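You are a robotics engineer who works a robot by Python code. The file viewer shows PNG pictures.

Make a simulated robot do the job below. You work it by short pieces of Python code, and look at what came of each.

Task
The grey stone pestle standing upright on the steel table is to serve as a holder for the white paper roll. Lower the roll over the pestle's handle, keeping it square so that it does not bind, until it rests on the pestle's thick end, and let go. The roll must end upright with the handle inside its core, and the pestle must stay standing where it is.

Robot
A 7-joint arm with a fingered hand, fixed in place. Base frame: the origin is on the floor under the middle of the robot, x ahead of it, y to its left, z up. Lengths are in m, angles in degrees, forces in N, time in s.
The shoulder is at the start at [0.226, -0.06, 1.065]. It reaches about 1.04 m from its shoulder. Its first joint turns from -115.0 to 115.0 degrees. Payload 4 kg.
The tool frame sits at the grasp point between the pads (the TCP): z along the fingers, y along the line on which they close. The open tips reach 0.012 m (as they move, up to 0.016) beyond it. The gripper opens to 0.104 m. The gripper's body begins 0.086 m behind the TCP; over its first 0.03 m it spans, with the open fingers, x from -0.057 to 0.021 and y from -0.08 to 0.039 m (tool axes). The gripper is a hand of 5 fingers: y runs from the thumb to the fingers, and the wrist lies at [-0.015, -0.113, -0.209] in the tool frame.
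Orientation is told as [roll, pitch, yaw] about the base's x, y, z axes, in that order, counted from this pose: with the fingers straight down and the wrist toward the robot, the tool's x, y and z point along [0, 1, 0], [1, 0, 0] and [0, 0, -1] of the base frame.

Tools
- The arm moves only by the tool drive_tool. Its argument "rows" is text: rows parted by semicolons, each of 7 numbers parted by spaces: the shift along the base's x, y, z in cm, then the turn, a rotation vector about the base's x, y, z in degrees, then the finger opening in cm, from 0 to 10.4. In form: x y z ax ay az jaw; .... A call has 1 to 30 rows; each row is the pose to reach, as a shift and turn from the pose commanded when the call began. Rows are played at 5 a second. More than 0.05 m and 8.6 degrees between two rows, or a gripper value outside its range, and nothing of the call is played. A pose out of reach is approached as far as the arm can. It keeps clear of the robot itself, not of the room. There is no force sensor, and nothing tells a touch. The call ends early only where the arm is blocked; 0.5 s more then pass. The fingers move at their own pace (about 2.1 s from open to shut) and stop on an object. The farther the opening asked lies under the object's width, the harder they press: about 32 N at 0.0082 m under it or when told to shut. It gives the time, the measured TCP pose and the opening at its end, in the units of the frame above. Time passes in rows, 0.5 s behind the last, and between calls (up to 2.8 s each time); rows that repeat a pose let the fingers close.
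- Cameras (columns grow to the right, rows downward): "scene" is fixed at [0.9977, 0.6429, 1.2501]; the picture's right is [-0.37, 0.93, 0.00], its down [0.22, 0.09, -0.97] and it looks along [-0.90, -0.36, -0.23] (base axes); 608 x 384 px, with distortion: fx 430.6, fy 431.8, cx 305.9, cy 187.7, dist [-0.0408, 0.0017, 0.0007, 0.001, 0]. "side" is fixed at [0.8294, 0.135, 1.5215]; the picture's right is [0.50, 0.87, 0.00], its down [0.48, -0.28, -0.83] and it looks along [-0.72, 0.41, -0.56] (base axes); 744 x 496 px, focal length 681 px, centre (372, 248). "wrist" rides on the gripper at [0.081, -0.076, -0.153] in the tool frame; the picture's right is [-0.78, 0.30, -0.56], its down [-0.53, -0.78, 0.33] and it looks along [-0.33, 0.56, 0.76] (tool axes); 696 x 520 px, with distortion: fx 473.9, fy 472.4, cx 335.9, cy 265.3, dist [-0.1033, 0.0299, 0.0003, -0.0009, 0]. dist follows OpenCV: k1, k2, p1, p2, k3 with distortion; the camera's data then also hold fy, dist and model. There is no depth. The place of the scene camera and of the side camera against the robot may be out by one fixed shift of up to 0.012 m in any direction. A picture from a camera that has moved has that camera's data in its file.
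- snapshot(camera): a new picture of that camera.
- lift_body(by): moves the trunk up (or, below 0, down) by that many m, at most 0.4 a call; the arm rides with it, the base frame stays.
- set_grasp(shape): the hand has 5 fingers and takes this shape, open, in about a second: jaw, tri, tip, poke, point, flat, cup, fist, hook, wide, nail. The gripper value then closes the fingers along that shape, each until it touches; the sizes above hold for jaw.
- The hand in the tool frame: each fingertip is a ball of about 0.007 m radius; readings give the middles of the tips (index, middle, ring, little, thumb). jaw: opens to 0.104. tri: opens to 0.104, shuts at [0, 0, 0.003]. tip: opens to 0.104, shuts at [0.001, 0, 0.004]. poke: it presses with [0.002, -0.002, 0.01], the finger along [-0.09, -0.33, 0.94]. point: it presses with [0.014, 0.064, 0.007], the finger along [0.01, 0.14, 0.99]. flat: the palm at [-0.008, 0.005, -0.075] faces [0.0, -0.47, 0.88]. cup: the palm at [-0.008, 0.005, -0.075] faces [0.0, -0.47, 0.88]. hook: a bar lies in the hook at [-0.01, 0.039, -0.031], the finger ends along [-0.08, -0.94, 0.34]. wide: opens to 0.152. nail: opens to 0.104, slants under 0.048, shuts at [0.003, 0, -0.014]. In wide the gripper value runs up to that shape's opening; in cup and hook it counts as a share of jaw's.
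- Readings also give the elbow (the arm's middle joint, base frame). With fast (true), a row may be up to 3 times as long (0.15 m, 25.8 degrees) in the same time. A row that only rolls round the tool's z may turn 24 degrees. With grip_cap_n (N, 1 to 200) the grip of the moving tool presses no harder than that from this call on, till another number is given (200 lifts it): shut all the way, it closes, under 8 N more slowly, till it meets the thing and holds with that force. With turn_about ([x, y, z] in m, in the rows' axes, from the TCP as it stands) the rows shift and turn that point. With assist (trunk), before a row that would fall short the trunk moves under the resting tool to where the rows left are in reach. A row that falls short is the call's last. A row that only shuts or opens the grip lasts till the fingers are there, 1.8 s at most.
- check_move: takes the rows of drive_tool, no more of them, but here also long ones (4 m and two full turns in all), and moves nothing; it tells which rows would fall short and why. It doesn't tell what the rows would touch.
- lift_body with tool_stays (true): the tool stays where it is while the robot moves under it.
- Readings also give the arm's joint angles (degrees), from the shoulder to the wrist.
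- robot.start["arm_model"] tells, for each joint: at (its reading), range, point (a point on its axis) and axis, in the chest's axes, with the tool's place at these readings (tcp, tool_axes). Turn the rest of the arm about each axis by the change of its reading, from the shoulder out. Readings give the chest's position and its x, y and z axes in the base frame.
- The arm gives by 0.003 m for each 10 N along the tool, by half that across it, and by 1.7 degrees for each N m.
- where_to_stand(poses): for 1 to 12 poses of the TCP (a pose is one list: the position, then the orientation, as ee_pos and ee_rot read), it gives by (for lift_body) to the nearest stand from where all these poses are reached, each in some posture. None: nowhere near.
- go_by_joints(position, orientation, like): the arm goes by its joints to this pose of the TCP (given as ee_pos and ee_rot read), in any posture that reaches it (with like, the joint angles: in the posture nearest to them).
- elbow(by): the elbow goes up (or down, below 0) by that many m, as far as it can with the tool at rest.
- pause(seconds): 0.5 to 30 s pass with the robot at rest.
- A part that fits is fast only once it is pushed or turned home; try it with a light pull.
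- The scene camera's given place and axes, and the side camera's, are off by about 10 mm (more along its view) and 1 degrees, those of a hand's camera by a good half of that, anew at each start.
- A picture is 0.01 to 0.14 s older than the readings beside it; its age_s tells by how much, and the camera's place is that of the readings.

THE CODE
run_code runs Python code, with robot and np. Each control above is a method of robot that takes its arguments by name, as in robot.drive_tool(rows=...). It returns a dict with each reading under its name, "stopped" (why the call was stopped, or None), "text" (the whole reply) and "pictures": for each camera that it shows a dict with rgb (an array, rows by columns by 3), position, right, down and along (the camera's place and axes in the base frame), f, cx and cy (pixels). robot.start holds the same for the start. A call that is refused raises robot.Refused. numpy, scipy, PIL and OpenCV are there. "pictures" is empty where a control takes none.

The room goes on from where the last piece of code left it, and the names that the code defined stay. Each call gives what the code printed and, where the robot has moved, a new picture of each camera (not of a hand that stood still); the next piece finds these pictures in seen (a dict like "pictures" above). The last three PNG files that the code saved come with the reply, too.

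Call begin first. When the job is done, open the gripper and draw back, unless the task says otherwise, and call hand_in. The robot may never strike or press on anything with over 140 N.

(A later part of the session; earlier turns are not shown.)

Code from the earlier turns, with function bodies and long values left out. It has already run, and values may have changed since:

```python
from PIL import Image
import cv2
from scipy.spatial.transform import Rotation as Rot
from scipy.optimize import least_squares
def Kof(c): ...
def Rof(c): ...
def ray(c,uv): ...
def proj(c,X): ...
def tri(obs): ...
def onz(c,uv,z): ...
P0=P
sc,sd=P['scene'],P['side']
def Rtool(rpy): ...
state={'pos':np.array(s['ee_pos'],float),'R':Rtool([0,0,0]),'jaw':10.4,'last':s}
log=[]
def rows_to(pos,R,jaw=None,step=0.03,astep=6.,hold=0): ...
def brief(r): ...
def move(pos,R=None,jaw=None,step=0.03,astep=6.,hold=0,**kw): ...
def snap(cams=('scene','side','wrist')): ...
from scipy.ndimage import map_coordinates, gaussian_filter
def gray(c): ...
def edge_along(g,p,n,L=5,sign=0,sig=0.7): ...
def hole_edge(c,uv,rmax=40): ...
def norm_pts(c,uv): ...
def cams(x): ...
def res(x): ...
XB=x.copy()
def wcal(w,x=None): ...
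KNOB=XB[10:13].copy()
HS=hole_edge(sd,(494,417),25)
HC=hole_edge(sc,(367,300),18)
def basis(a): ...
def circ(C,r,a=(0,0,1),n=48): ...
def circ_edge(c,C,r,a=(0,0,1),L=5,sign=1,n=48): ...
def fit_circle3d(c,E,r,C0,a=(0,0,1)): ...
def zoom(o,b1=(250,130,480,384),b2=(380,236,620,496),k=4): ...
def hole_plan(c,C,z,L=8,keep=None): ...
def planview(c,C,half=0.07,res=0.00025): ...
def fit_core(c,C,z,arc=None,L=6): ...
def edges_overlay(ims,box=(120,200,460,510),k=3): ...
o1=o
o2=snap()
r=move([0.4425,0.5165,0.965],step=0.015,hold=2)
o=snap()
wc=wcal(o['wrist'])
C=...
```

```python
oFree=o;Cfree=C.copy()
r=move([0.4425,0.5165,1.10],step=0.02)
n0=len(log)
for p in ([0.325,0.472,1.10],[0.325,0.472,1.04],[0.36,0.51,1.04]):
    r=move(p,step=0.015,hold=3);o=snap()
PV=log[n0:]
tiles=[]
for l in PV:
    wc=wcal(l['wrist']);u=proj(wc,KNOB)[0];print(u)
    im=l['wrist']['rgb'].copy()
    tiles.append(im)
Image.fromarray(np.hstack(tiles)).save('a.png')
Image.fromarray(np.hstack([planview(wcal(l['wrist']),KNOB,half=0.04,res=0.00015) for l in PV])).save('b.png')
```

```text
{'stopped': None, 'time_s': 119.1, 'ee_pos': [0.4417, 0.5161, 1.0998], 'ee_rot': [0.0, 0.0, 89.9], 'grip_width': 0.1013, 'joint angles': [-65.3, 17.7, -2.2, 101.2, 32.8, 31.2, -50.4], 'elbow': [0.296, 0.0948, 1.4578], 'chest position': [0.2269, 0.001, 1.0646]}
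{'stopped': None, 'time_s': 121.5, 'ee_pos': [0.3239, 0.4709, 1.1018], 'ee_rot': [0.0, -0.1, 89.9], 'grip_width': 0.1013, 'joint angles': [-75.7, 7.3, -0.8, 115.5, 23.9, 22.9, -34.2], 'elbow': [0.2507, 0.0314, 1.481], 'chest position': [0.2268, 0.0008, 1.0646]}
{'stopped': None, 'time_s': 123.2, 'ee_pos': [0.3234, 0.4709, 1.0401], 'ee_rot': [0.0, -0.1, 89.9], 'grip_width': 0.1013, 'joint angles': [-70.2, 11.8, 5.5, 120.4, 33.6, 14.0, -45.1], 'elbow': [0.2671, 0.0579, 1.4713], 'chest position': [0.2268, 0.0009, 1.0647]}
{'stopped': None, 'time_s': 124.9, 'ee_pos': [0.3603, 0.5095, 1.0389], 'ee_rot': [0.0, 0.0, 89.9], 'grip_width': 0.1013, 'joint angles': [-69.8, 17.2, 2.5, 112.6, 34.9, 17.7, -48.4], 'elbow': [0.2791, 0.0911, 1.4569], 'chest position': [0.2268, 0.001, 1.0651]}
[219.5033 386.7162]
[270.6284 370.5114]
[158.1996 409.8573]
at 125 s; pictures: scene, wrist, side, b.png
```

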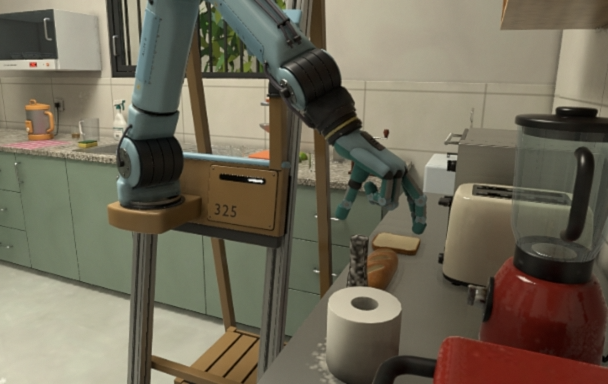

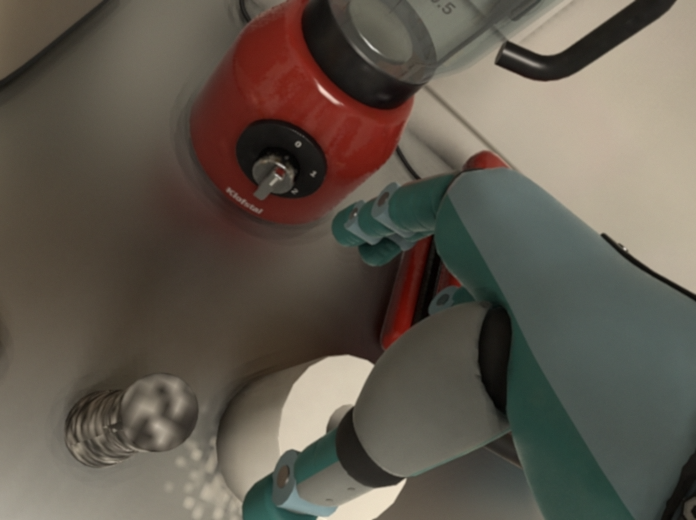

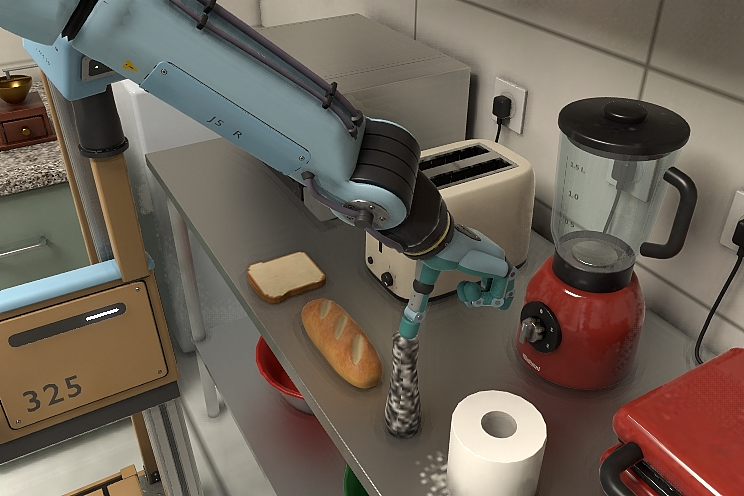

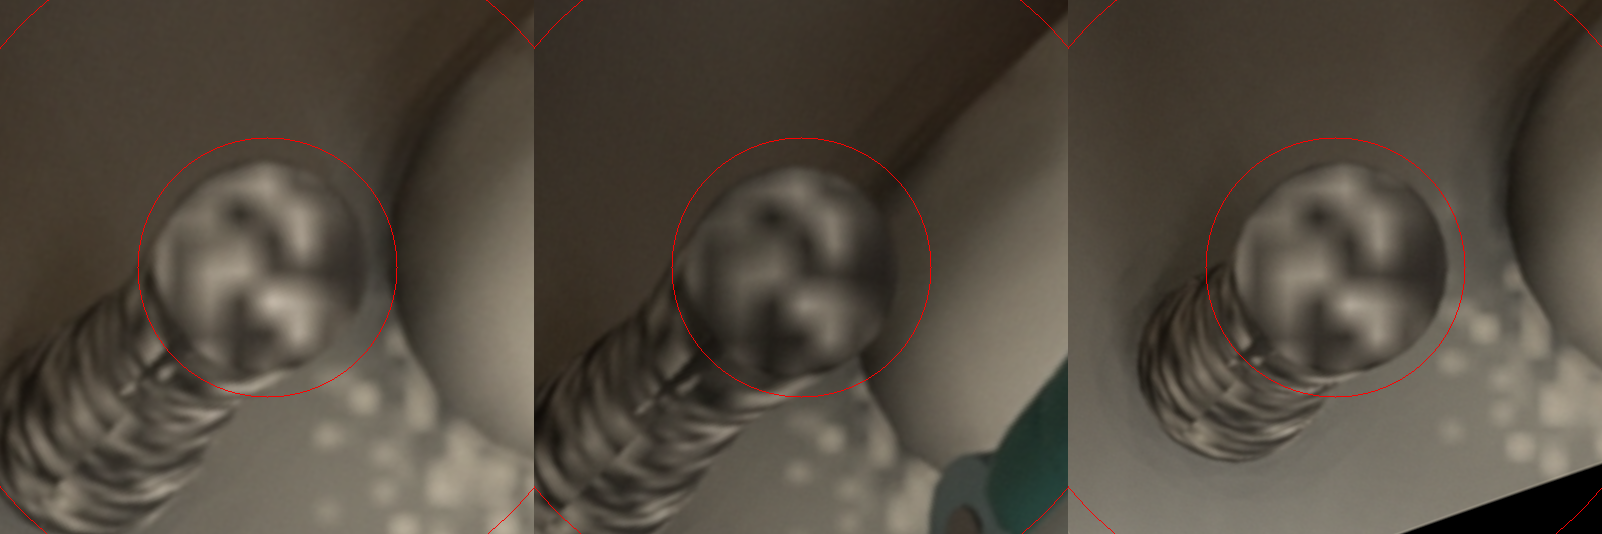

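```python
def adj(c,x):
    d=dict(c);R=Rot.from_rotvec(x[3:6]).as_matrix()@Rof(c);d['position']=np.array(c['position'])+x[:3];d['right'],d['down'],d['along']=R.T;return d
def elev(c,X,z0,z1,half=0.08,res=0.0004):
    d=np.array(X[:2])-c['position'][:2];d/=np.linalg.norm(d);rt=np.array([d[1],-d[0],0])
    us=np.arange(-half,half+res/2,res);zs=np.arange(z1,z0,-res);U,Z=np.meshgrid(us,zs)
    Pn=np.c_[X[0]+U.ravel()*rt[0],X[1]+U.ravel()*rt[1],Z.ravel()]
    uv=proj(c,Pn).reshape(U.shape+(2,)).astype(np.float32)
    return cv2.remap(c['rgb'],uv[...,0],uv[...,1],cv2.INTER_CUBIC),us,zs,rt
# roll model: q = top centre(3), tilt(2), squash
RO,RC,HH=0.0516,0.0195,0.098
def rollframe(q):
    a=np.array([q[3],q[4],1.]);u,v,a=basis(a);return u,v,a
def rollpts(c,q,H=None,ro=None):
    H=HH if H is None else H;ro=RO if ro is None else ro
    u,v,a=rollframe(q);C=np.array(q[:3]);sq=q[5];o_=np.array(c['position'])
    oc=np.array([(o_-C)@u,(o_-C)@v/sq]);ph=np.arctan2(oc[1],oc[0]);al=np.arccos(ro/np.linalg.norm(oc))
    ring=lambda t,r,h:C+np.outer(r*np.cos(t),u)+np.outer(r*sq*np.sin(t),v)-np.outer(np.ones(len(t))*h,a)
    hs=np.linspace(0.04,0.96,24)*H
    t=ph+np.linspace(0,2*np.pi,40,endpoint=False)
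    return dict(core=ring(t,RC*1.0,0),
        back=ring(ph+np.linspace(al+.05,2*np.pi-al-.05,30),ro,0),
        front=ring(ph+np.linspace(-al+.1,al-.1,24),ro,0),
        bot=ring(ph+np.linspace(al-.05,-al+.05,24),ro,H),
        s1=ring(np.full(24,ph+al),ro,hs),s2=ring(np.full(24,ph-al),ro,hs))
def normals(p):
    t=np.gradient(p,axis=0);n=np.c_[t[:,1],-t[:,0]];return n/np.linalg.norm(n,axis=1,keepdims=True)
def color_edge(img,p,n,L):
    t=np.arange(-L,L+.01,0.1);tt=np.array([-n[1],n[0]]);pr=[]
    ys=np.concatenate([p[1]+t*n[1]+k*tt[1] for k in(-1,0,1)]);xs=np.concatenate([p[0]+t*n[0]+k*tt[0] for k in(-1,0,1)])
    pr=np.array([map_coordinates(img[...,ch],[ys,xs],order=1,mode='nearest').reshape(3,-1).mean(0) for ch in range(3)])
    d=np.linalg.norm(np.gradient(gaussian_filter(pr,(0,6)),axis=1),axis=0)*10/1.73
    i=np.argmax(d);return p+t[i]*n,(d[i] if 0<i<len(t)-1 else 0),pr
def find_edges(c,q,L=3,parts=None,mask=None,minst=2.5,**kw):
    img=c['rgb'].astype(float);out={};h,w=img.shape[:2]
    for k,X in rollpts(c,q,**kw).items():
        if parts and k not in parts: continue
        p=proj(c,X);n=normals(p);idx=[];E=[];N=[]
        for i in range(len(p)):
            if not(L+1<p[i,0]<w-L-2 and L+1<p[i,1]<h-L-2): continue
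            if mask is not None and not mask[int(p[i,1]),int(p[i,0])]: continue
            e,st,pr=color_edge(img,p[i],n[i],L)
            if st<minst or (pr[1]-pr[0]).max()>6: continue
            idx.append(i);E.append(e);N.append(n[i])
        if idx: out[k]=(np.array(idx),np.array(E),np.array(N))
    return out
def edge_res(c,q,ed,**kw):
    Xs=rollpts(c,q,**kw);return np.concatenate([((proj(c,Xs[k][i])-E)*N).sum(1) for k,(i,E,N) in ed.items()])
def draw(c,q,ed=None,k=4,pad=25,**kw):
    Xs=rollpts(c,q,**kw);allp=proj(c,np.vstack(list(Xs.values())));x0,y0=(allp.min(0)-pad).astype(int);x1,y1=(allp.max(0)+pad).astype(int)
    im=np.array(Image.fromarray(c['rgb']).crop((x0,y0,x1,y1)).resize(((x1-x0)*k,(y1-y0)*k),Image.BICUBIC))
    f=lambda p:((p-[x0,y0]+.5)*k-.5).round().astype(np.int32)
    for X in Xs.values(): cv2.polylines(im,[f(proj(c,X))],False,(255,0,0),1)
    for i,E,N in (ed or {}).values():
        for e in f(E): cv2.circle(im,tuple(int(z) for z in e),2,(0,255,0),-1)
    return im
def hcat(ims):
    h=max(i.shape[0] for i in ims);return Image.fromarray(np.hstack([np.pad(i,((0,h-i.shape[0]),(0,0),(0,0))) for i in ims]))
# initial shift-only correction from the first roll position
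C0=np.array([0.4370,0.5158,0.9410])
def shift_for(c,uv,X):
    o_,v=ray(c,uv);return np.r_[(X-o_)-v*((X-o_)@v),0,0,0]
xsc=shift_for(sc,HC[0].mean(0),C0);xsd=shift_for(sd,HS[0].mean(0),C0);print(xsc,xsd)
q0=np.r_[C0,0,0,1]
wc=wcal(log[5]['wrist'])
hcat([draw(adj(sc,xsc),q0,find_edges(adj(sc,xsc),q0)),draw(adj(sd,xsd),q0,find_edges(adj(sd,xsd),q0)),draw(wc,q0,find_edges(wc,q0),k=3)]).save('a.png')
```

```text
[ 0.0018  0.001  -0.0038  0.      0.      0.    ] [-0.0026 -0.0003  0.0015  0.      0.      0.    ]
at 125 s; pictures: a.png
```

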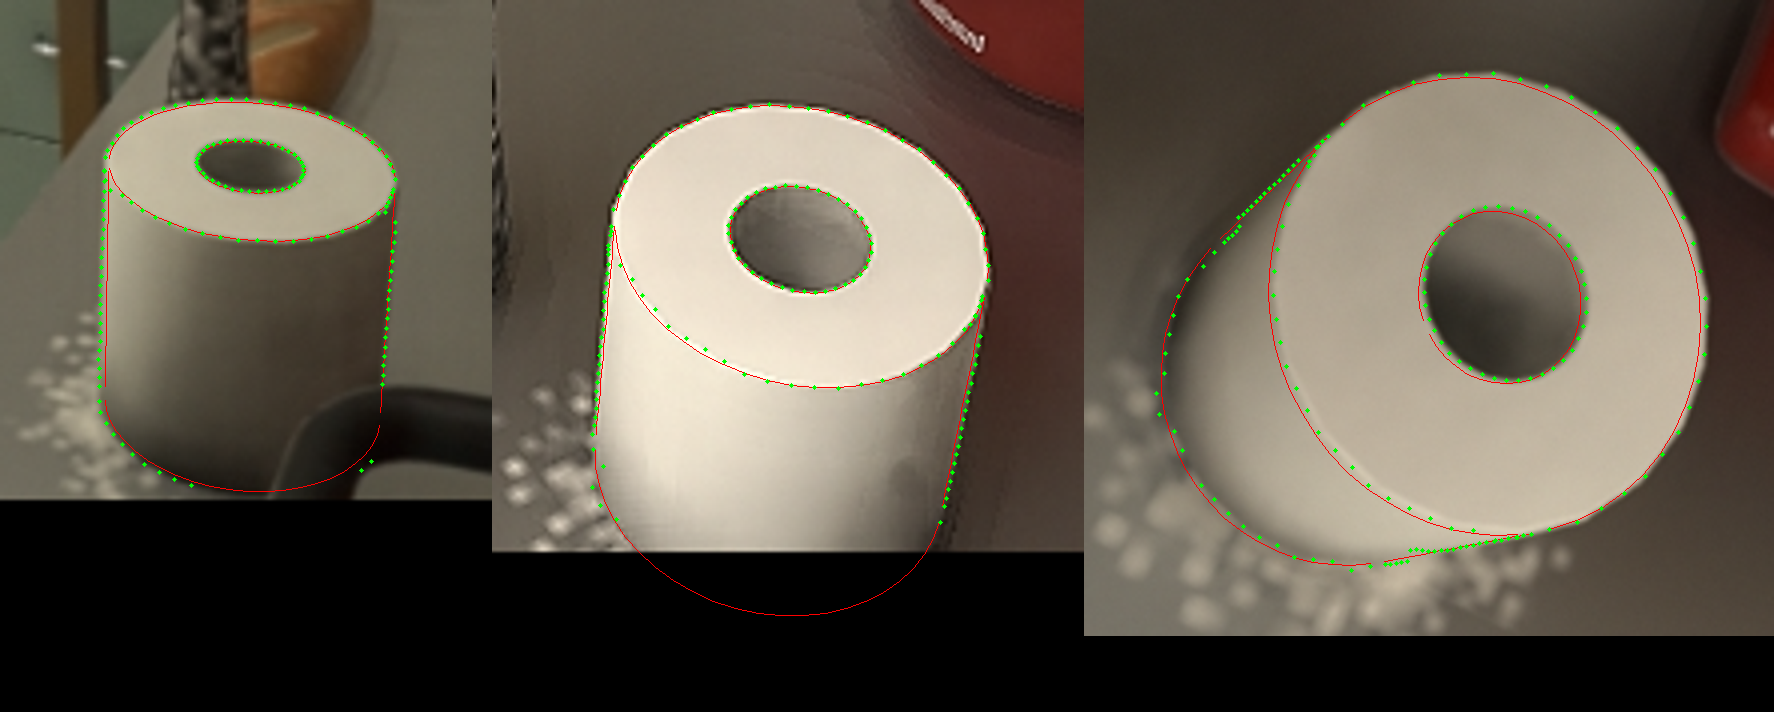

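```python
def avgcam(c,ls,name):
    d=dict(c);d['rgb']=np.mean([l[name]['rgb'].astype(float) for l in ls],0).round().astype(np.uint8);return d
scA=avgcam(sc,[P0]+log[:6],'scene');sdA=avgcam(sd,[P0,log[0],log[6]],'side')
def elevpic(c,X,z0,z1,half,res,lines=(0,),zl=()):
    im,us,zs,rt=elev(c,X,z0,z1,half,res);im=im.copy()
    for u in lines: im[::2,int(round((u+half)/res))]=(255,0,0)
    for z in zl: im[int(round((z1-z)/res)),::3]=(0,255,255)
    return im
zl=np.arange(0.84,1.011,0.02)
hcat([elevpic(adj(scA,xsc),KNOB,0.81,1.02,0.04,0.0002,(-.0195,0,.0195),zl),elevpic(adj(sdA,xsd),KNOB,0.81,1.02,0.04,0.0002,(-.0195,0,.0195),zl),elevpic(wcal(log[4]['wrist']),KNOB,0.81,1.02,0.04,0.0002,(-.0195,0,.0195),zl),elevpic(wcal(log[1]['wrist']),KNOB,0.81,1.02,0.04,0.0002,(-.0195,0,.0195),zl)]).save('a.png')
```

```text
at 125 s; pictures: a.png
```

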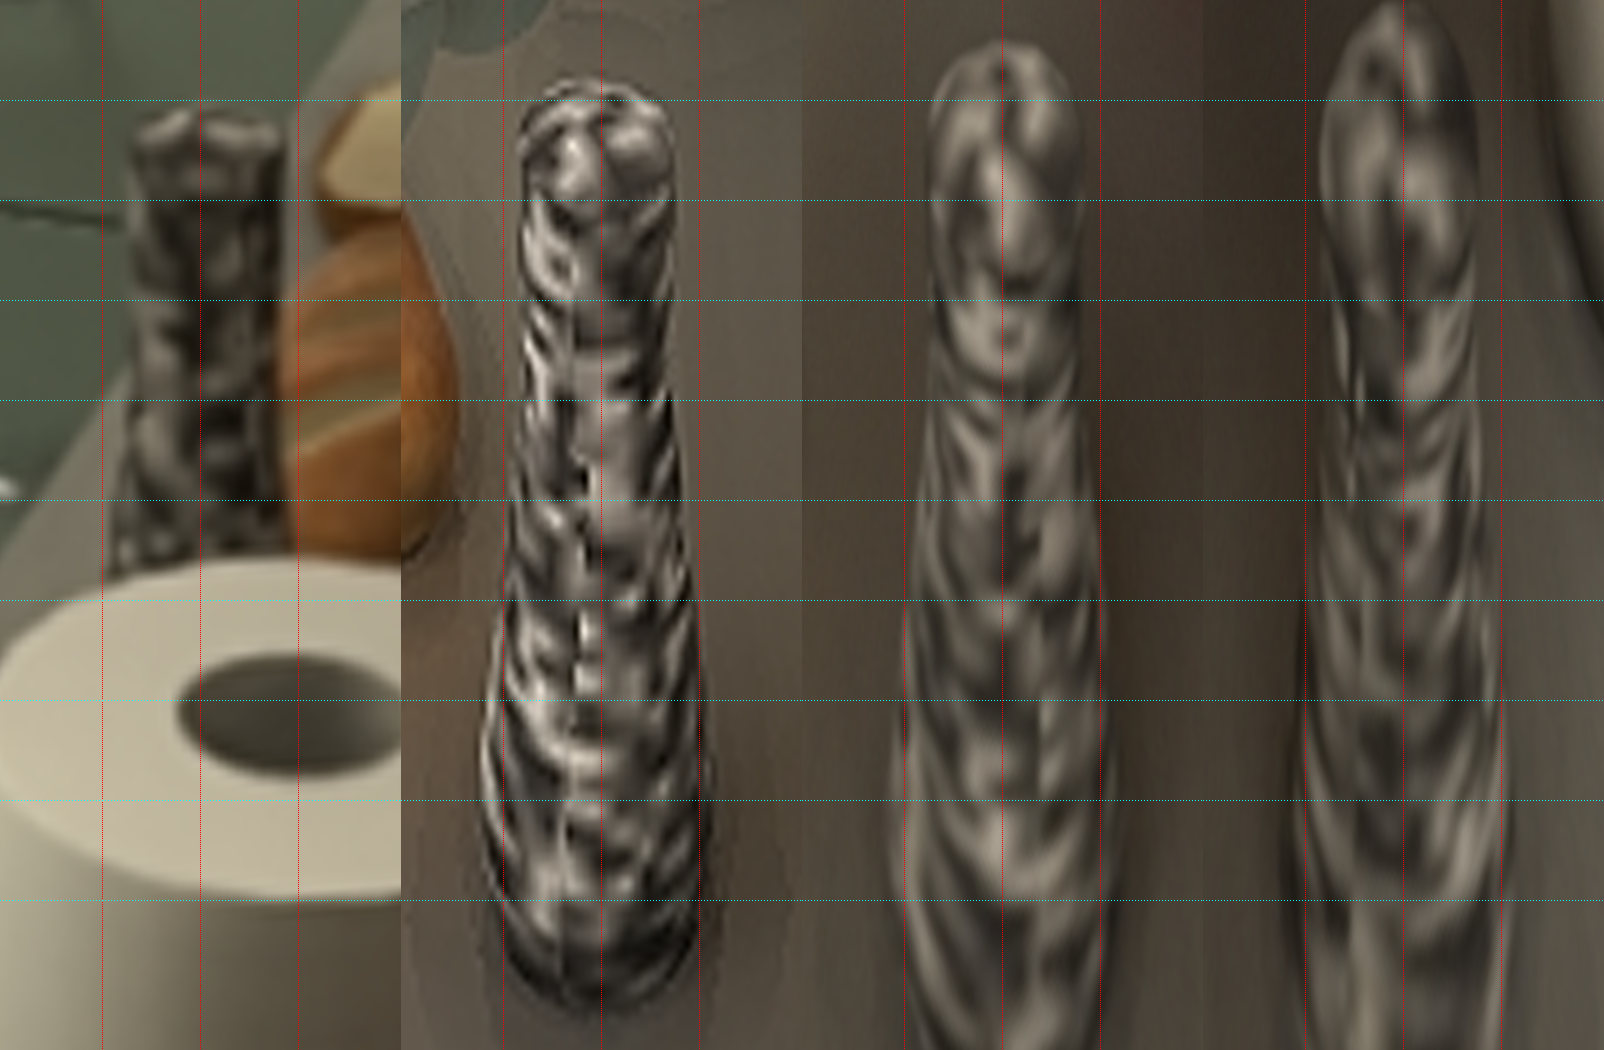

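```python
r=move([0.40,0.514,1.06],step=0.02)
r=move([0.4500,0.5148,1.03],step=0.02)
r=move([0.4500,0.5148,0.958],step=0.012,hold=2)
def inhand(o,C):
    wc=wcal(o['wrist'])
    for L in (10,4):
        E,st=circ_edge(wc,C,0.0195,L=L);C,e=fit_circle3d(wc,E,XB[9],C)
    return C,C-o['pos'],e
o=snap();print(inhand(o,Cfree))
```

```text
{'stopped': None, 'time_s': 126.1, 'ee_pos': [0.4001, 0.5136, 1.0588], 'ee_rot': [0.0, 0.0, 89.9], 'grip_width': 0.1013, 'joint angles': [-65.9, 17.9, 2.1, 108.1, 34.1, 22.7, -50.3], 'elbow': [0.2896, 0.0908, 1.4555], 'chest position': [0.2268, 0.001, 1.0651]}
{'stopped': None, 'time_s': 127.3, 'ee_pos': [0.4503, 0.5139, 1.03], 'ee_rot': [0.1, 0.0, 89.9], 'grip_width': 0.1013, 'joint angles': [-57.7, 22.6, 6.2, 106.0, 38.4, 22.4, -59.4], 'elbow': [0.3299, 0.1122, 1.4419], 'chest position': [0.2269, 0.001, 1.0651]}
{'stopped': None, 'time_s': 129.3, 'ee_pos': [0.4489, 0.5119, 0.9562], 'ee_rot': [0.0, 0.0, 89.9], 'grip_width': 0.1013, 'joint angles': [-50.8, 28.8, 15.0, 110.0, 47.2, 12.7, -71.8], 'elbow': [0.3699, 0.1305, 1.418], 'chest position': [0.227, 0.001, 1.0646]}
(array([0.4481, 0.5136, 0.9408]), array([-0.0008,  0.0017, -0.0154]), np.float64(0.13877908084109664))
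at 129 s; pictures: scene, wrist, side
```

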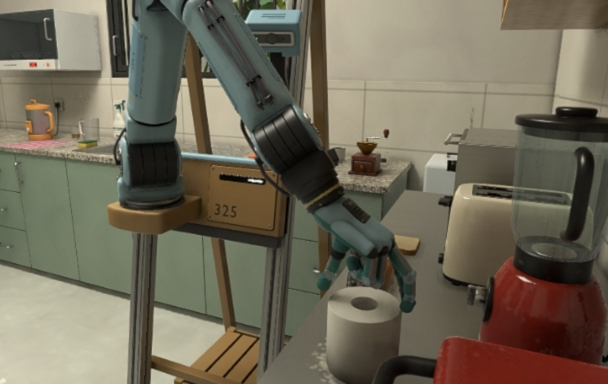

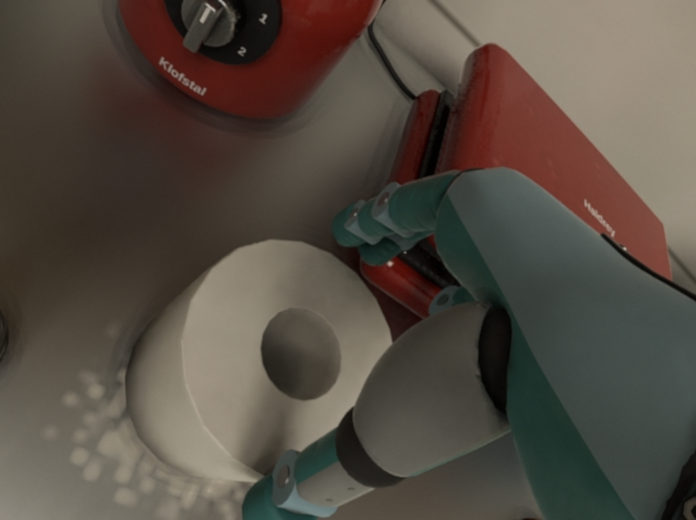

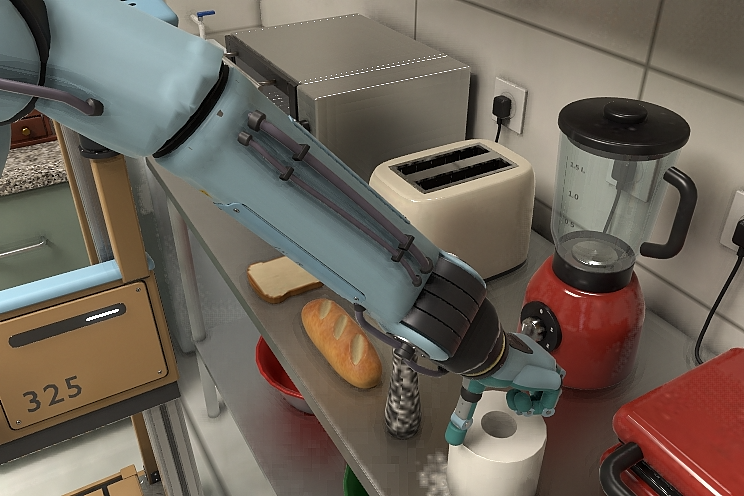

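```python
r=move([0.4497,0.5160,0.950],step=0.003,hold=2)
o=snap();print(inhand(o,Cfree))
r=move([0.4497,0.5160,0.927],step=0.0015,hold=1,grip_cap_n=12)
r=move(state['pos'],jaw=8,hold=3,grip_cap_n=12);print(r['fingertips'])
oGrip=snap()
r=move([0.4497,0.5160,0.950],step=0.003,hold=3);print(r['fingertips'])
o2=snap()
r=robot.pause(seconds=12);state['last']=r;brief(r);print(r['fingertips'])
o=snap();zoom(o)
Image.fromarray(edges_overlay([oGrip['wrist']['rgb'],o2['wrist']['rgb'],o['wrist']['rgb']])).save('c.png')
```

```text
{'stopped': None, 'time_s': 130.4, 'ee_pos': [0.4481, 0.5133, 0.9505], 'ee_rot': [0.0, 0.0, 89.9], 'grip_width': 0.1013, 'joint angles': [-50.1, 29.7, 16.1, 110.0, 47.6, 11.7, -72.6], 'elbow': [0.372, 0.1366, 1.4146], 'chest position': [0.227, 0.001, 1.0646]}
(array([0.4481, 0.5135, 0.941 ]), array([ 0.    ,  0.0002, -0.0095]), np.float64(0.1800989521632825))
{'stopped': None, 'time_s': 134.4, 'ee_pos': [0.4488, 0.5156, 0.9319], 'ee_rot': [0.1, -0.3, 90.0], 'grip_width': 0.1014, 'joint angles': [-46.9, 32.3, 20.6, 110.5, 48.5, 8.3, -75.1], 'elbow': [0.3905, 0.1375, 1.4031], 'chest position': [0.2268, 0.0009, 1.0647]}
{'stopped': None, 'time_s': 135.9, 'ee_pos': [0.4473, 0.5151, 0.9296], 'ee_rot': [0.0, 0.0, 90.0], 'grip_width': 0.0933, 'joint angles': [-47.3, 32.4, 20.1, 110.5, 48.4, 8.3, -74.9], 'elbow': [0.3937, 0.1388, 1.4065], 'chest position': [0.2269, 0.0009, 1.0646]}
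[[0.0092, 0.0538, 0.0036], [-0.0092, 0.0499, 0.0046], [-0.0253, -0.0076, -0.0607], [-0.0355, -0.008, -0.0662], [0.0004, -0.0565, 0.0019]]
{'stopped': None, 'time_s': 138.2, 'ee_pos': [0.4468, 0.5156, 0.9495], 'ee_rot': [0.0, 0.0, 90.0], 'grip_width': 0.0933, 'joint angles': [-50.0, 29.9, 16.6, 110.0, 47.0, 11.3, -71.9], 'elbow': [0.3733, 0.1343, 1.416], 'chest position': [0.227, 0.0011, 1.0646]}
[[0.0088, 0.0516, 0.0051], [-0.0092, 0.0499, 0.0046], [-0.0252, -0.0048, -0.0649], [-0.0374, -0.0054, -0.0709], [0.0004, -0.0565, 0.0019]]
{'stopped': None, 'time_s': 150.2, 'ee_pos': [0.4467, 0.5157, 0.9494], 'ee_rot': [0.0, 0.0, 90.0], 'grip_width': 0.0922, 'joint angles': [-50.0, 29.9, 16.6, 110.0, 47.0, 11.3, -71.9], 'elbow': [0.3733, 0.1343, 1.416], 'chest position': [0.227, 0.0011, 1.0646]}
[[0.0073, 0.0497, 0.0048], [-0.0092, 0.049, 0.0045], [-0.0244, -0.004, -0.0642], [-0.0374, -0.0054, -0.0709], [0.0004, -0.0565, 0.0019]]
at 150 s; pictures: scene, wrist, side, a.png, b.png, c.png
```

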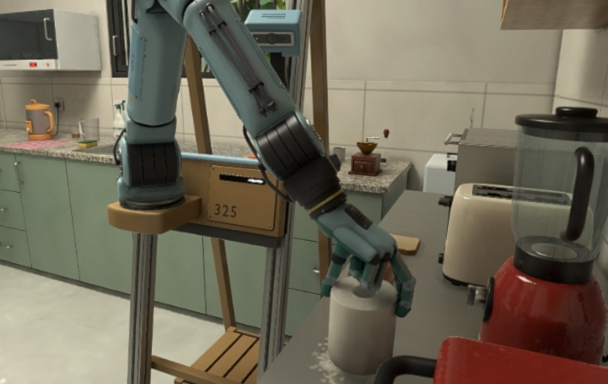

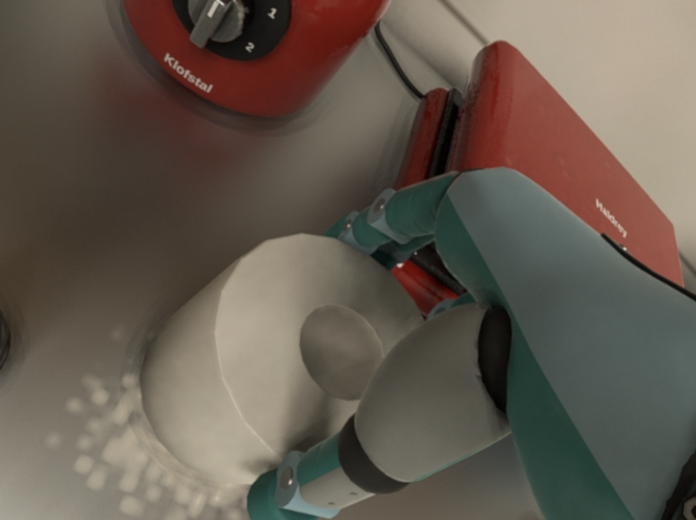

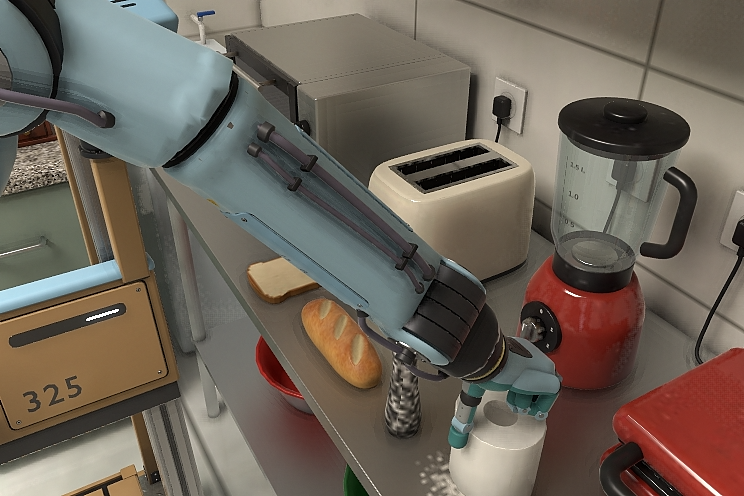

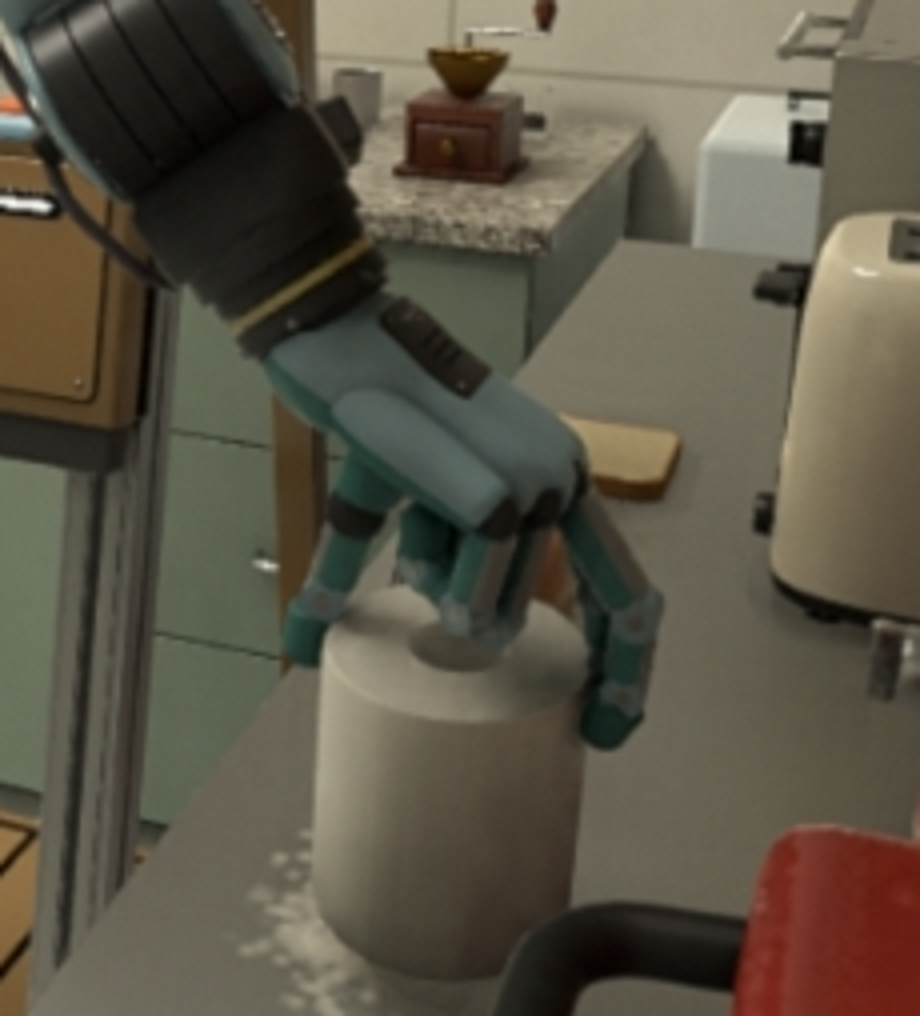

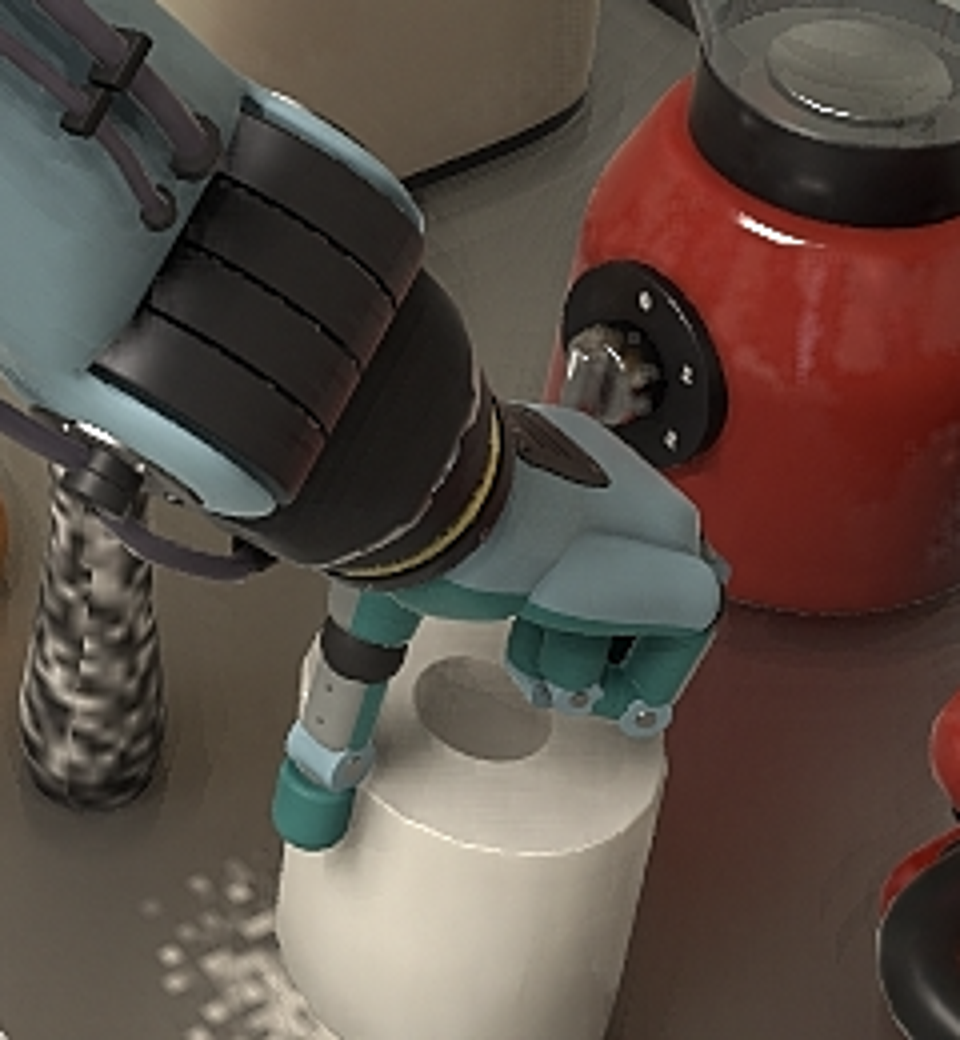

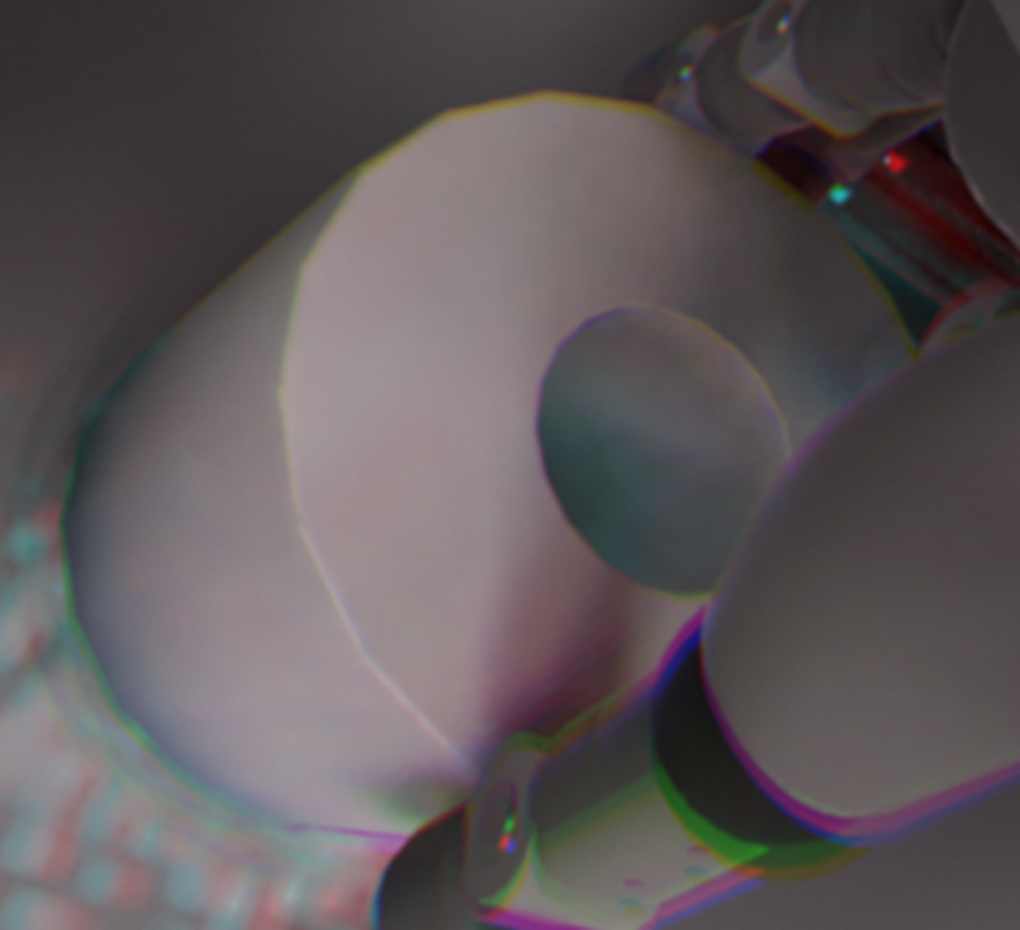

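```python
wm=np.ones((520,696),np.uint8)
cv2.fillPoly(wm,[np.array([[322,232],[330,200],[450,160],[696,160],[696,520],[235,520],[238,480],[275,445],[335,410],[350,395],[370,350],[410,312],[415,300],[380,262],[345,240]])],0)
CAL={'scene':xsc.copy(),'side':xsd.copy()}
def camsof(o): return {'scene':adj(o['scene'],CAL['scene']),'side':adj(o['side'],CAL['side']),'wrist':wcal(o['wrist'])}
def fit_roll(o,q,use=('scene','side','wrist'),Ls=(6,3,2),verbose=True):
    cs=camsof(o);q=np.array(q,float)
    for L in Ls:
        ed={n:find_edges(cs[n],q,L=L*(1.5 if n=='wrist' else 1),mask=wm if n=='wrist' else None,parts=None if n=='wrist' else ('front','s1','s2','bot')) for n in use}
        ed={n:e for n,e in ed.items() if e}
        f=lambda q:np.concatenate([edge_res(cs[n],q,e)/(1.0 if n=='wrist' else 0.5) for n,e in ed.items()])
        s_=least_squares(f,q,loss='cauchy',f_scale=1.0,x_scale=[1e-3]*3+[.01]*3);q=s_.x
    u,v,a=rollframe(q);B=q[:3]-HH*a
    if verbose: print('top',q[:3],'bottom',B,'tilt deg',np.degrees(q[3:5]).round(2),'sq %.3f'%q[5],'top-tcp',q[:3]-o['pos'],'rms %.2f'%np.sqrt(np.median(s_.fun**2)))
    return q,ed,cs
def show(q,ed,cs,name='a.png'):
    hcat([draw(cs[n],q,ed.get(n),k=4 if n!='wrist' else 2,pad=25) for n in ('scene','side','wrist')]).save(name)
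for oo in (oGrip,o2,o):
    q,ed,cs=fit_roll(oo,np.r_[oo['pos']+[0.0,-0.002,0.012],0,0,0.9])
    qw,_,_=fit_roll(oo,q,use=('wrist',),Ls=(3,2))
show(q,ed,cs)
```

```text
top [0.4486 0.5143 0.9412] bottom [0.4484 0.5138 0.8432] tilt deg [0.16 0.28] sq 0.920 top-tcp [ 0.0013 -0.0008  0.0116] rms 0.96
top [0.4485 0.5143 0.9412] bottom [0.4481 0.5141 0.8432] tilt deg [0.24 0.12] sq 0.911 top-tcp [ 0.0012 -0.0008  0.0116] rms 0.49
top [0.4488 0.5142 0.9609] bottom [0.4497 0.5132 0.8629] tilt deg [-0.54  0.6 ] sq 0.909 top-tcp [ 0.002  -0.0014  0.0114] rms 0.90
top [0.4487 0.5145 0.961 ] bottom [0.4489 0.5153 0.863 ] tilt deg [-0.17 -0.47] sq 0.902 top-tcp [ 0.0019 -0.0011  0.0115] rms 0.58
top [0.4495 0.5137 0.9607] bottom [0.4496 0.5106 0.8627] tilt deg [-0.08  1.84] sq 0.916 top-tcp [ 0.0028 -0.002   0.0113] rms 0.82
top [0.4495 0.5142 0.9602] bottom [0.4488 0.5133 0.8622] tilt deg [0.42 0.52] sq 0.905 top-tcp [ 0.0028 -0.0015  0.0108] rms 0.60
at 150 s; pictures: a.png
```

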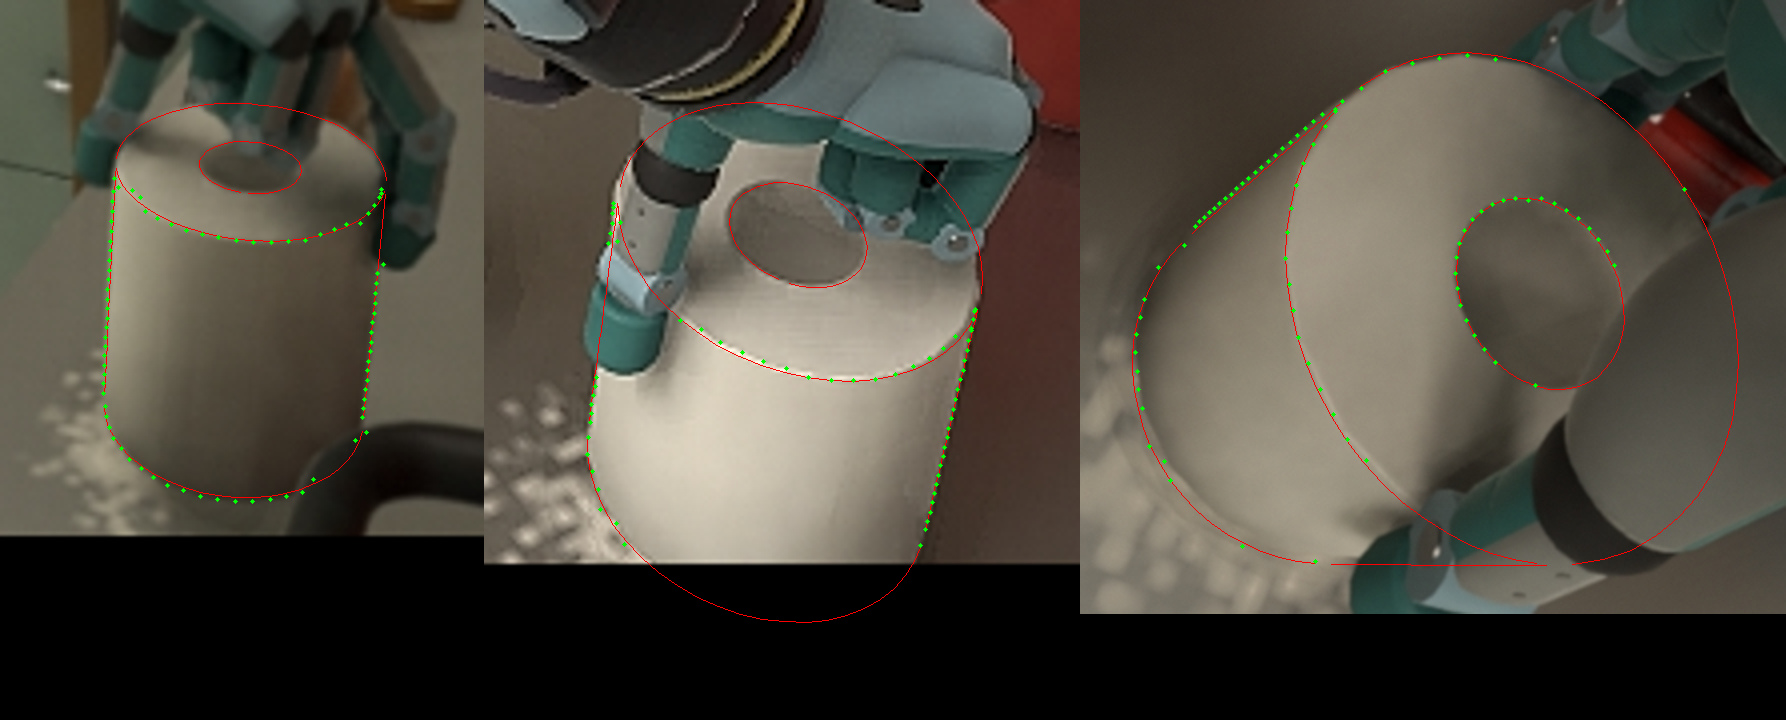

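```python
scB=avgcam(sc,PV+[log[0],log[1]][:0],'scene');sdB=avgcam(sd,[PV[2]],'side')
prof_z=np.array([0.865,0.88,0.90,0.92,0.945,0.96,0.988]);prof_r=np.array([23.2,21.8,19.2,17,14.5,14.8,15.7])/1000
def pestle_mid(c,zs,L=0.003,X=None):
    X=KNOB if X is None else X
    im,us,zz,rt=elev(c,X,0.84,1.0,0.035,0.0001);im=im.astype(float);out=[]
    for z in zs:
        i=np.argmin(abs(zz-z));r0=np.interp(z,prof_z,prof_r);e=[]
        g=np.sqrt((np.gradient(gaussian_filter(im[max(0,i-60):i+60],(0,4,0)),axis=1)**2).sum(2)).mean(0)
        for sgn in(-1,1):
            m=np.abs(us-sgn*r0)<L;e.append(us[m][np.argmax(g[m])])
        out.append((z,(e[0]+e[1])/2,(e[1]-e[0])))
    return np.array(out),rt
for n,c,zs in (('scene',adj(scA,xsc),np.arange(.985,.91,-.01)),('sceneB',adj(scB,xsc),np.arange(.985,.91,-.01)),('side',adj(sdA,xsd),np.arange(.985,.86,-.01))):
    m,rt=pestle_mid(c,zs);print(n,(m[:,1]*1000).round(1),(m[:,2]*1000).round(1))
hcat([elevpic(adj(scB,xsc),KNOB,0.89,1.01,0.04,0.00015,(-.0145,.0015,.0175)),elevpic(adj(sdA,xsd),KNOB,0.89,1.01,0.04,0.00015,(-.0166,-.0006,.0154))]).save('a.png')
```

```text
scene [2.2 1.  1.5 2.  1.  0.7 0.5 0. ] [29.8 31.1 29.3 27.9 29.9 31.4 33.1 36.2]
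sceneB [2.2 1.  1.5 2.  1.  0.7 0.4 0.1] [29.8 31.1 29.3 27.8 29.9 31.5 33.2 36.3]
side [-0.5 -0.3 -1.1 -0.2 -0.3 -0.3 -0.1 -0.4 -0.1  0.  -0.6 -1.  -1.7] [30.7 30.5 28.1 26.4 26.1 29.3 31.9 33.3 33.3 33.8 39.8 43.6 44.5]
at 150 s; pictures: a.png
```

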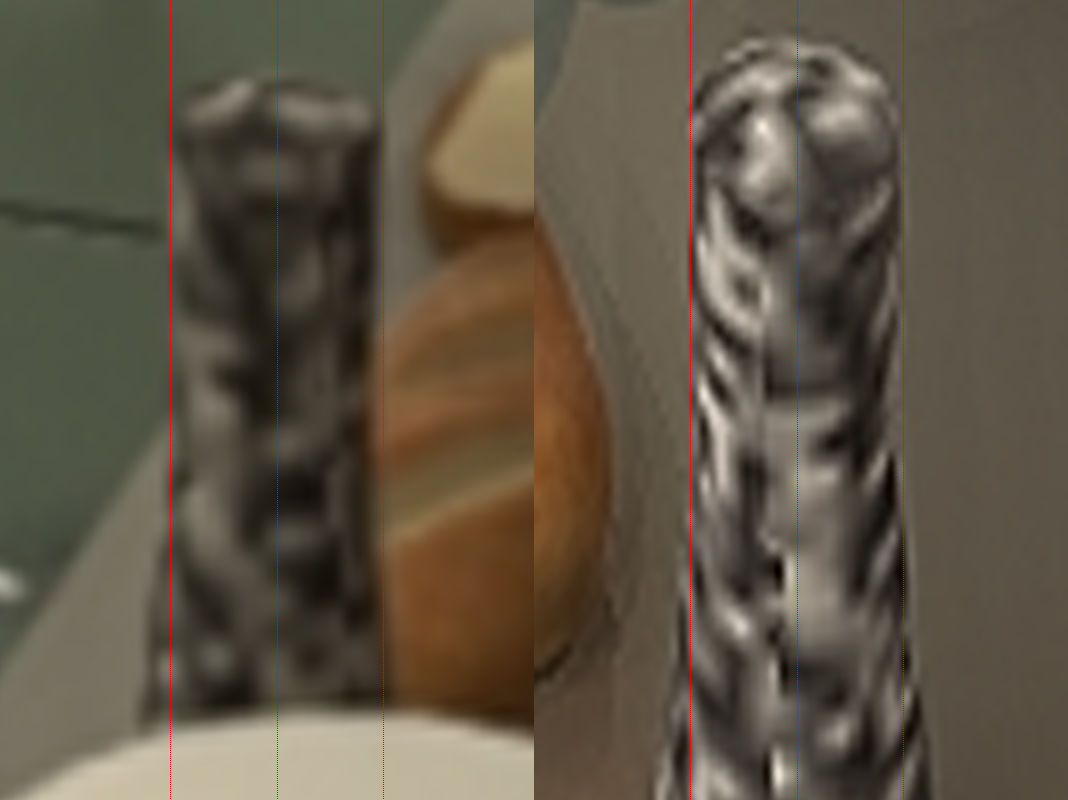

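```python
Cf=np.array([0.4484,0.5135,0.941])
obs={}
for n,cA,cB,x0_,mids in (('scene',scA,scB,xsc,[(0.987,1.3),(0.96,1.2),(0.935,0.6),(0.915,0.2)]),('side',sdA,sdB,xsd,[(0.987,-0.55),(0.96,-0.5),(0.92,-0.4),(0.87,-1.0)])):
    c=adj(cA,x0_);_,_,_,rt=elev(c,KNOB,0.9,0.91)
    pp=[(z,proj(c,np.r_[KNOB[:2],z]+rt*u/1000)[0]) for z,u in mids]
    obs[n]=(cA,cB,find_edges(c,np.r_[C0,0,0,1],L=2.5),find_edges(adj(cB,x0_),np.r_[Cf,0,0,1],L=2.5),pp)
def resc(x):
    out=[];Ca=C0+x[12:15];Cb=Cf+x[15:18];H=x[18];ro=x[19];Kx=KNOB[:2]+x[20:22]
    for k,n in enumerate(('scene','side')):
        cA,cB,eA,eB,pp=obs[n];xx=x[6*k:6*k+6]
        for c,Cc,e in ((cA,Ca,eA),(cB,Cb,eB)):
            r_=edge_res(adj(c,xx),np.r_[Cc,0,0,1],e,H=H,ro=ro)/0.5;out.append(np.sign(r_)*np.sqrt(np.log1p(r_**2)))
        c=adj(cA,xx);out.append([(proj(c,np.r_[Kx,z])[0,0]-uv[0])/0.15 for z,uv in pp])
        out+=[xx[:3]/0.008,xx[3:]/np.radians(1)]
    out+=[x[12:18]/0.0005,x[20:22]/0.0004,[(H-0.098)/0.003]]
    return np.concatenate(out)
sol=least_squares(resc,np.r_[xsc,xsd,np.zeros(6),HH,RO,0,0],x_scale=1e-3);x=sol.x
print(x[:3],np.degrees(x[3:6]),x[6:9],np.degrees(x[9:12]),x[12:])
CAL={'scene':x[:6].copy(),'side':x[6:12].copy()};HH,RO=x[18],x[19];PEST=KNOB[:2]+x[20:22];print(PEST)
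for n in obs:
    c=adj(obs[n][0],CAL[n]);print([round(proj(c,np.r_[PEST,z])[0,0]-uv[0],2) for z,uv in obs[n][4]])
for oo in (oGrip,o2,o):
    q,ed,cs=fit_roll(oo,np.r_[oo['pos']+[0.002,-0.001,0.011],0,0,0.91])
    fit_roll(oo,q,use=('scene','side'),Ls=(2,))
```

```text
[-0.0043  0.0003 -0.0085] [0.5557 0.2029 0.3859] [ 0.0034 -0.006  -0.01  ] [ 0.5593  0.8071 -0.1775] [ 0.0002 -0.0003 -0.0001 -0.0002  0.0003  0.0002  0.0975  0.0521 -0.
  0.    ]
[0.3234 0.4702]
[np.float64(-0.04), np.float64(-0.15), np.float64(0.04), np.float64(0.15)]
[np.float64(-0.01), np.float64(-0.07), np.float64(-0.18), np.float64(0.27)]
top [0.4489 0.5136 0.9417] bottom [0.4485 0.5132 0.8442] tilt deg [0.27 0.27] sq 0.900 top-tcp [ 0.0016 -0.0015  0.0121] rms 0.91
top [0.4493 0.5129 0.9416] bottom [0.4488 0.5128 0.8441] tilt deg [0.3 0.1] sq 0.904 top-tcp [ 0.002  -0.0022  0.012 ] rms 0.35
top [0.449  0.514  0.9607] bottom [0.4489 0.5138 0.8632] tilt deg [0.03 0.11] sq 0.888 top-tcp [ 0.0022 -0.0016  0.0112] rms 0.73
top [0.4487 0.5134 0.9601] bottom [0.4491 0.5137 0.8627] tilt deg [-0.23 -0.15] sq 0.893 top-tcp [ 0.0019 -0.0022  0.0106] rms 0.36
top [0.4496 0.5135 0.9605] bottom [0.4487 0.5113 0.8631] tilt deg [0.56 1.31] sq 0.894 top-tcp [ 0.0029 -0.0022  0.0111] rms 0.76
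top [0.4492 0.513  0.9598] bottom [0.449  0.5113 0.8624] tilt deg [0.12 1.01] sq 0.897 top-tcp [ 0.0025 -0.0027  0.0104] rms 0.41
at 150 s; pictures: none, as the robot has not moved
```

```python
oPrev=o
r=move([0.4497,0.5160,1.11],step=0.016)
r=move([0.3222,0.4750,1.11],step=0.016)
r=move([0.3222,0.4750,1.097],step=0.006,hold=1);print(r['fingertips'])
o=snap()
q,ed,cs=fit_roll(o,np.r_[o['pos']+[0.0025,-0.002,0.0105],0,0.02,0.9])
q2,_,_=fit_roll(o,q,use=('scene','side'),Ls=(2,))
q3,_,_=fit_roll(o,q,use=('wrist',),Ls=(2,))
show(q,ed,cs)
def elevs(o,z0=0.93,z1=1.13,name='b.png'):
    cs=camsof(o);hcat([elevpic(cs[n],PEST,z0,z1,0.075,0.00025,(-.05,0,.05)) for n in('scene','side')]).save(name)
elevs(o)
```

```text
{'stopped': None, 'time_s': 153.0, 'ee_pos': [0.4491, 0.5153, 1.1093], 'ee_rot': [0.0, 0.0, 90.0], 'grip_width': 0.0922, 'joint angles': [-63.2, 17.6, -0.6, 99.9, 31.3, 32.5, -49.5], 'elbow': [0.2999, 0.0906, 1.457], 'chest position': [0.227, 0.001, 1.0646]}
{'stopped': None, 'time_s': 155.4, 'ee_pos': [0.3216, 0.4751, 1.1094], 'ee_rot': [0.0, 0.0, 90.0], 'grip_width': 0.0927, 'joint angles': [-74.4, 7.3, 1.1, 114.0, 21.5, 24.0, -31.6], 'elbow': [0.2511, 0.032, 1.4808], 'chest position': [0.2268, 0.0008, 1.0647]}
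{'stopped': None, 'time_s': 156.4, 'ee_pos': [0.3217, 0.4754, 1.0978], 'ee_rot': [0.0, 0.0, 90.0], 'grip_width': 0.0937, 'joint angles': [-74.0, 8.0, 1.7, 115.2, 22.6, 22.2, -32.8], 'elbow': [0.251, 0.0362, 1.4839], 'chest position': [0.2268, 0.0009, 1.0647]}
[[0.0093, 0.0497, 0.0041], [-0.0097, 0.0485, 0.0055], [-0.0244, -0.004, -0.0642], [-0.0374, -0.0054, -0.0709], [-0.0001, -0.0575, 0.0017]]
top [0.3234 0.474  1.1065] bottom [0.3237 0.4724 1.0091] tilt deg [-0.17  0.91] sq 0.901 top-tcp [ 0.0017 -0.0014  0.0087] rms 0.69
top [0.3221 0.4744 1.1058] bottom [0.3228 0.4728 1.0084] tilt deg [-0.41  0.95] sq 0.905 top-tcp [ 0.0004 -0.001   0.008 ] rms 0.56
top [0.3237 0.4743 1.1059] bottom [0.3241 0.4729 1.0084] tilt deg [-0.22  0.86] sq 0.907 top-tcp [ 0.002  -0.0011  0.0081] rms 0.50
at 156 s; pictures: scene, wrist, side, a.png, b.png
```

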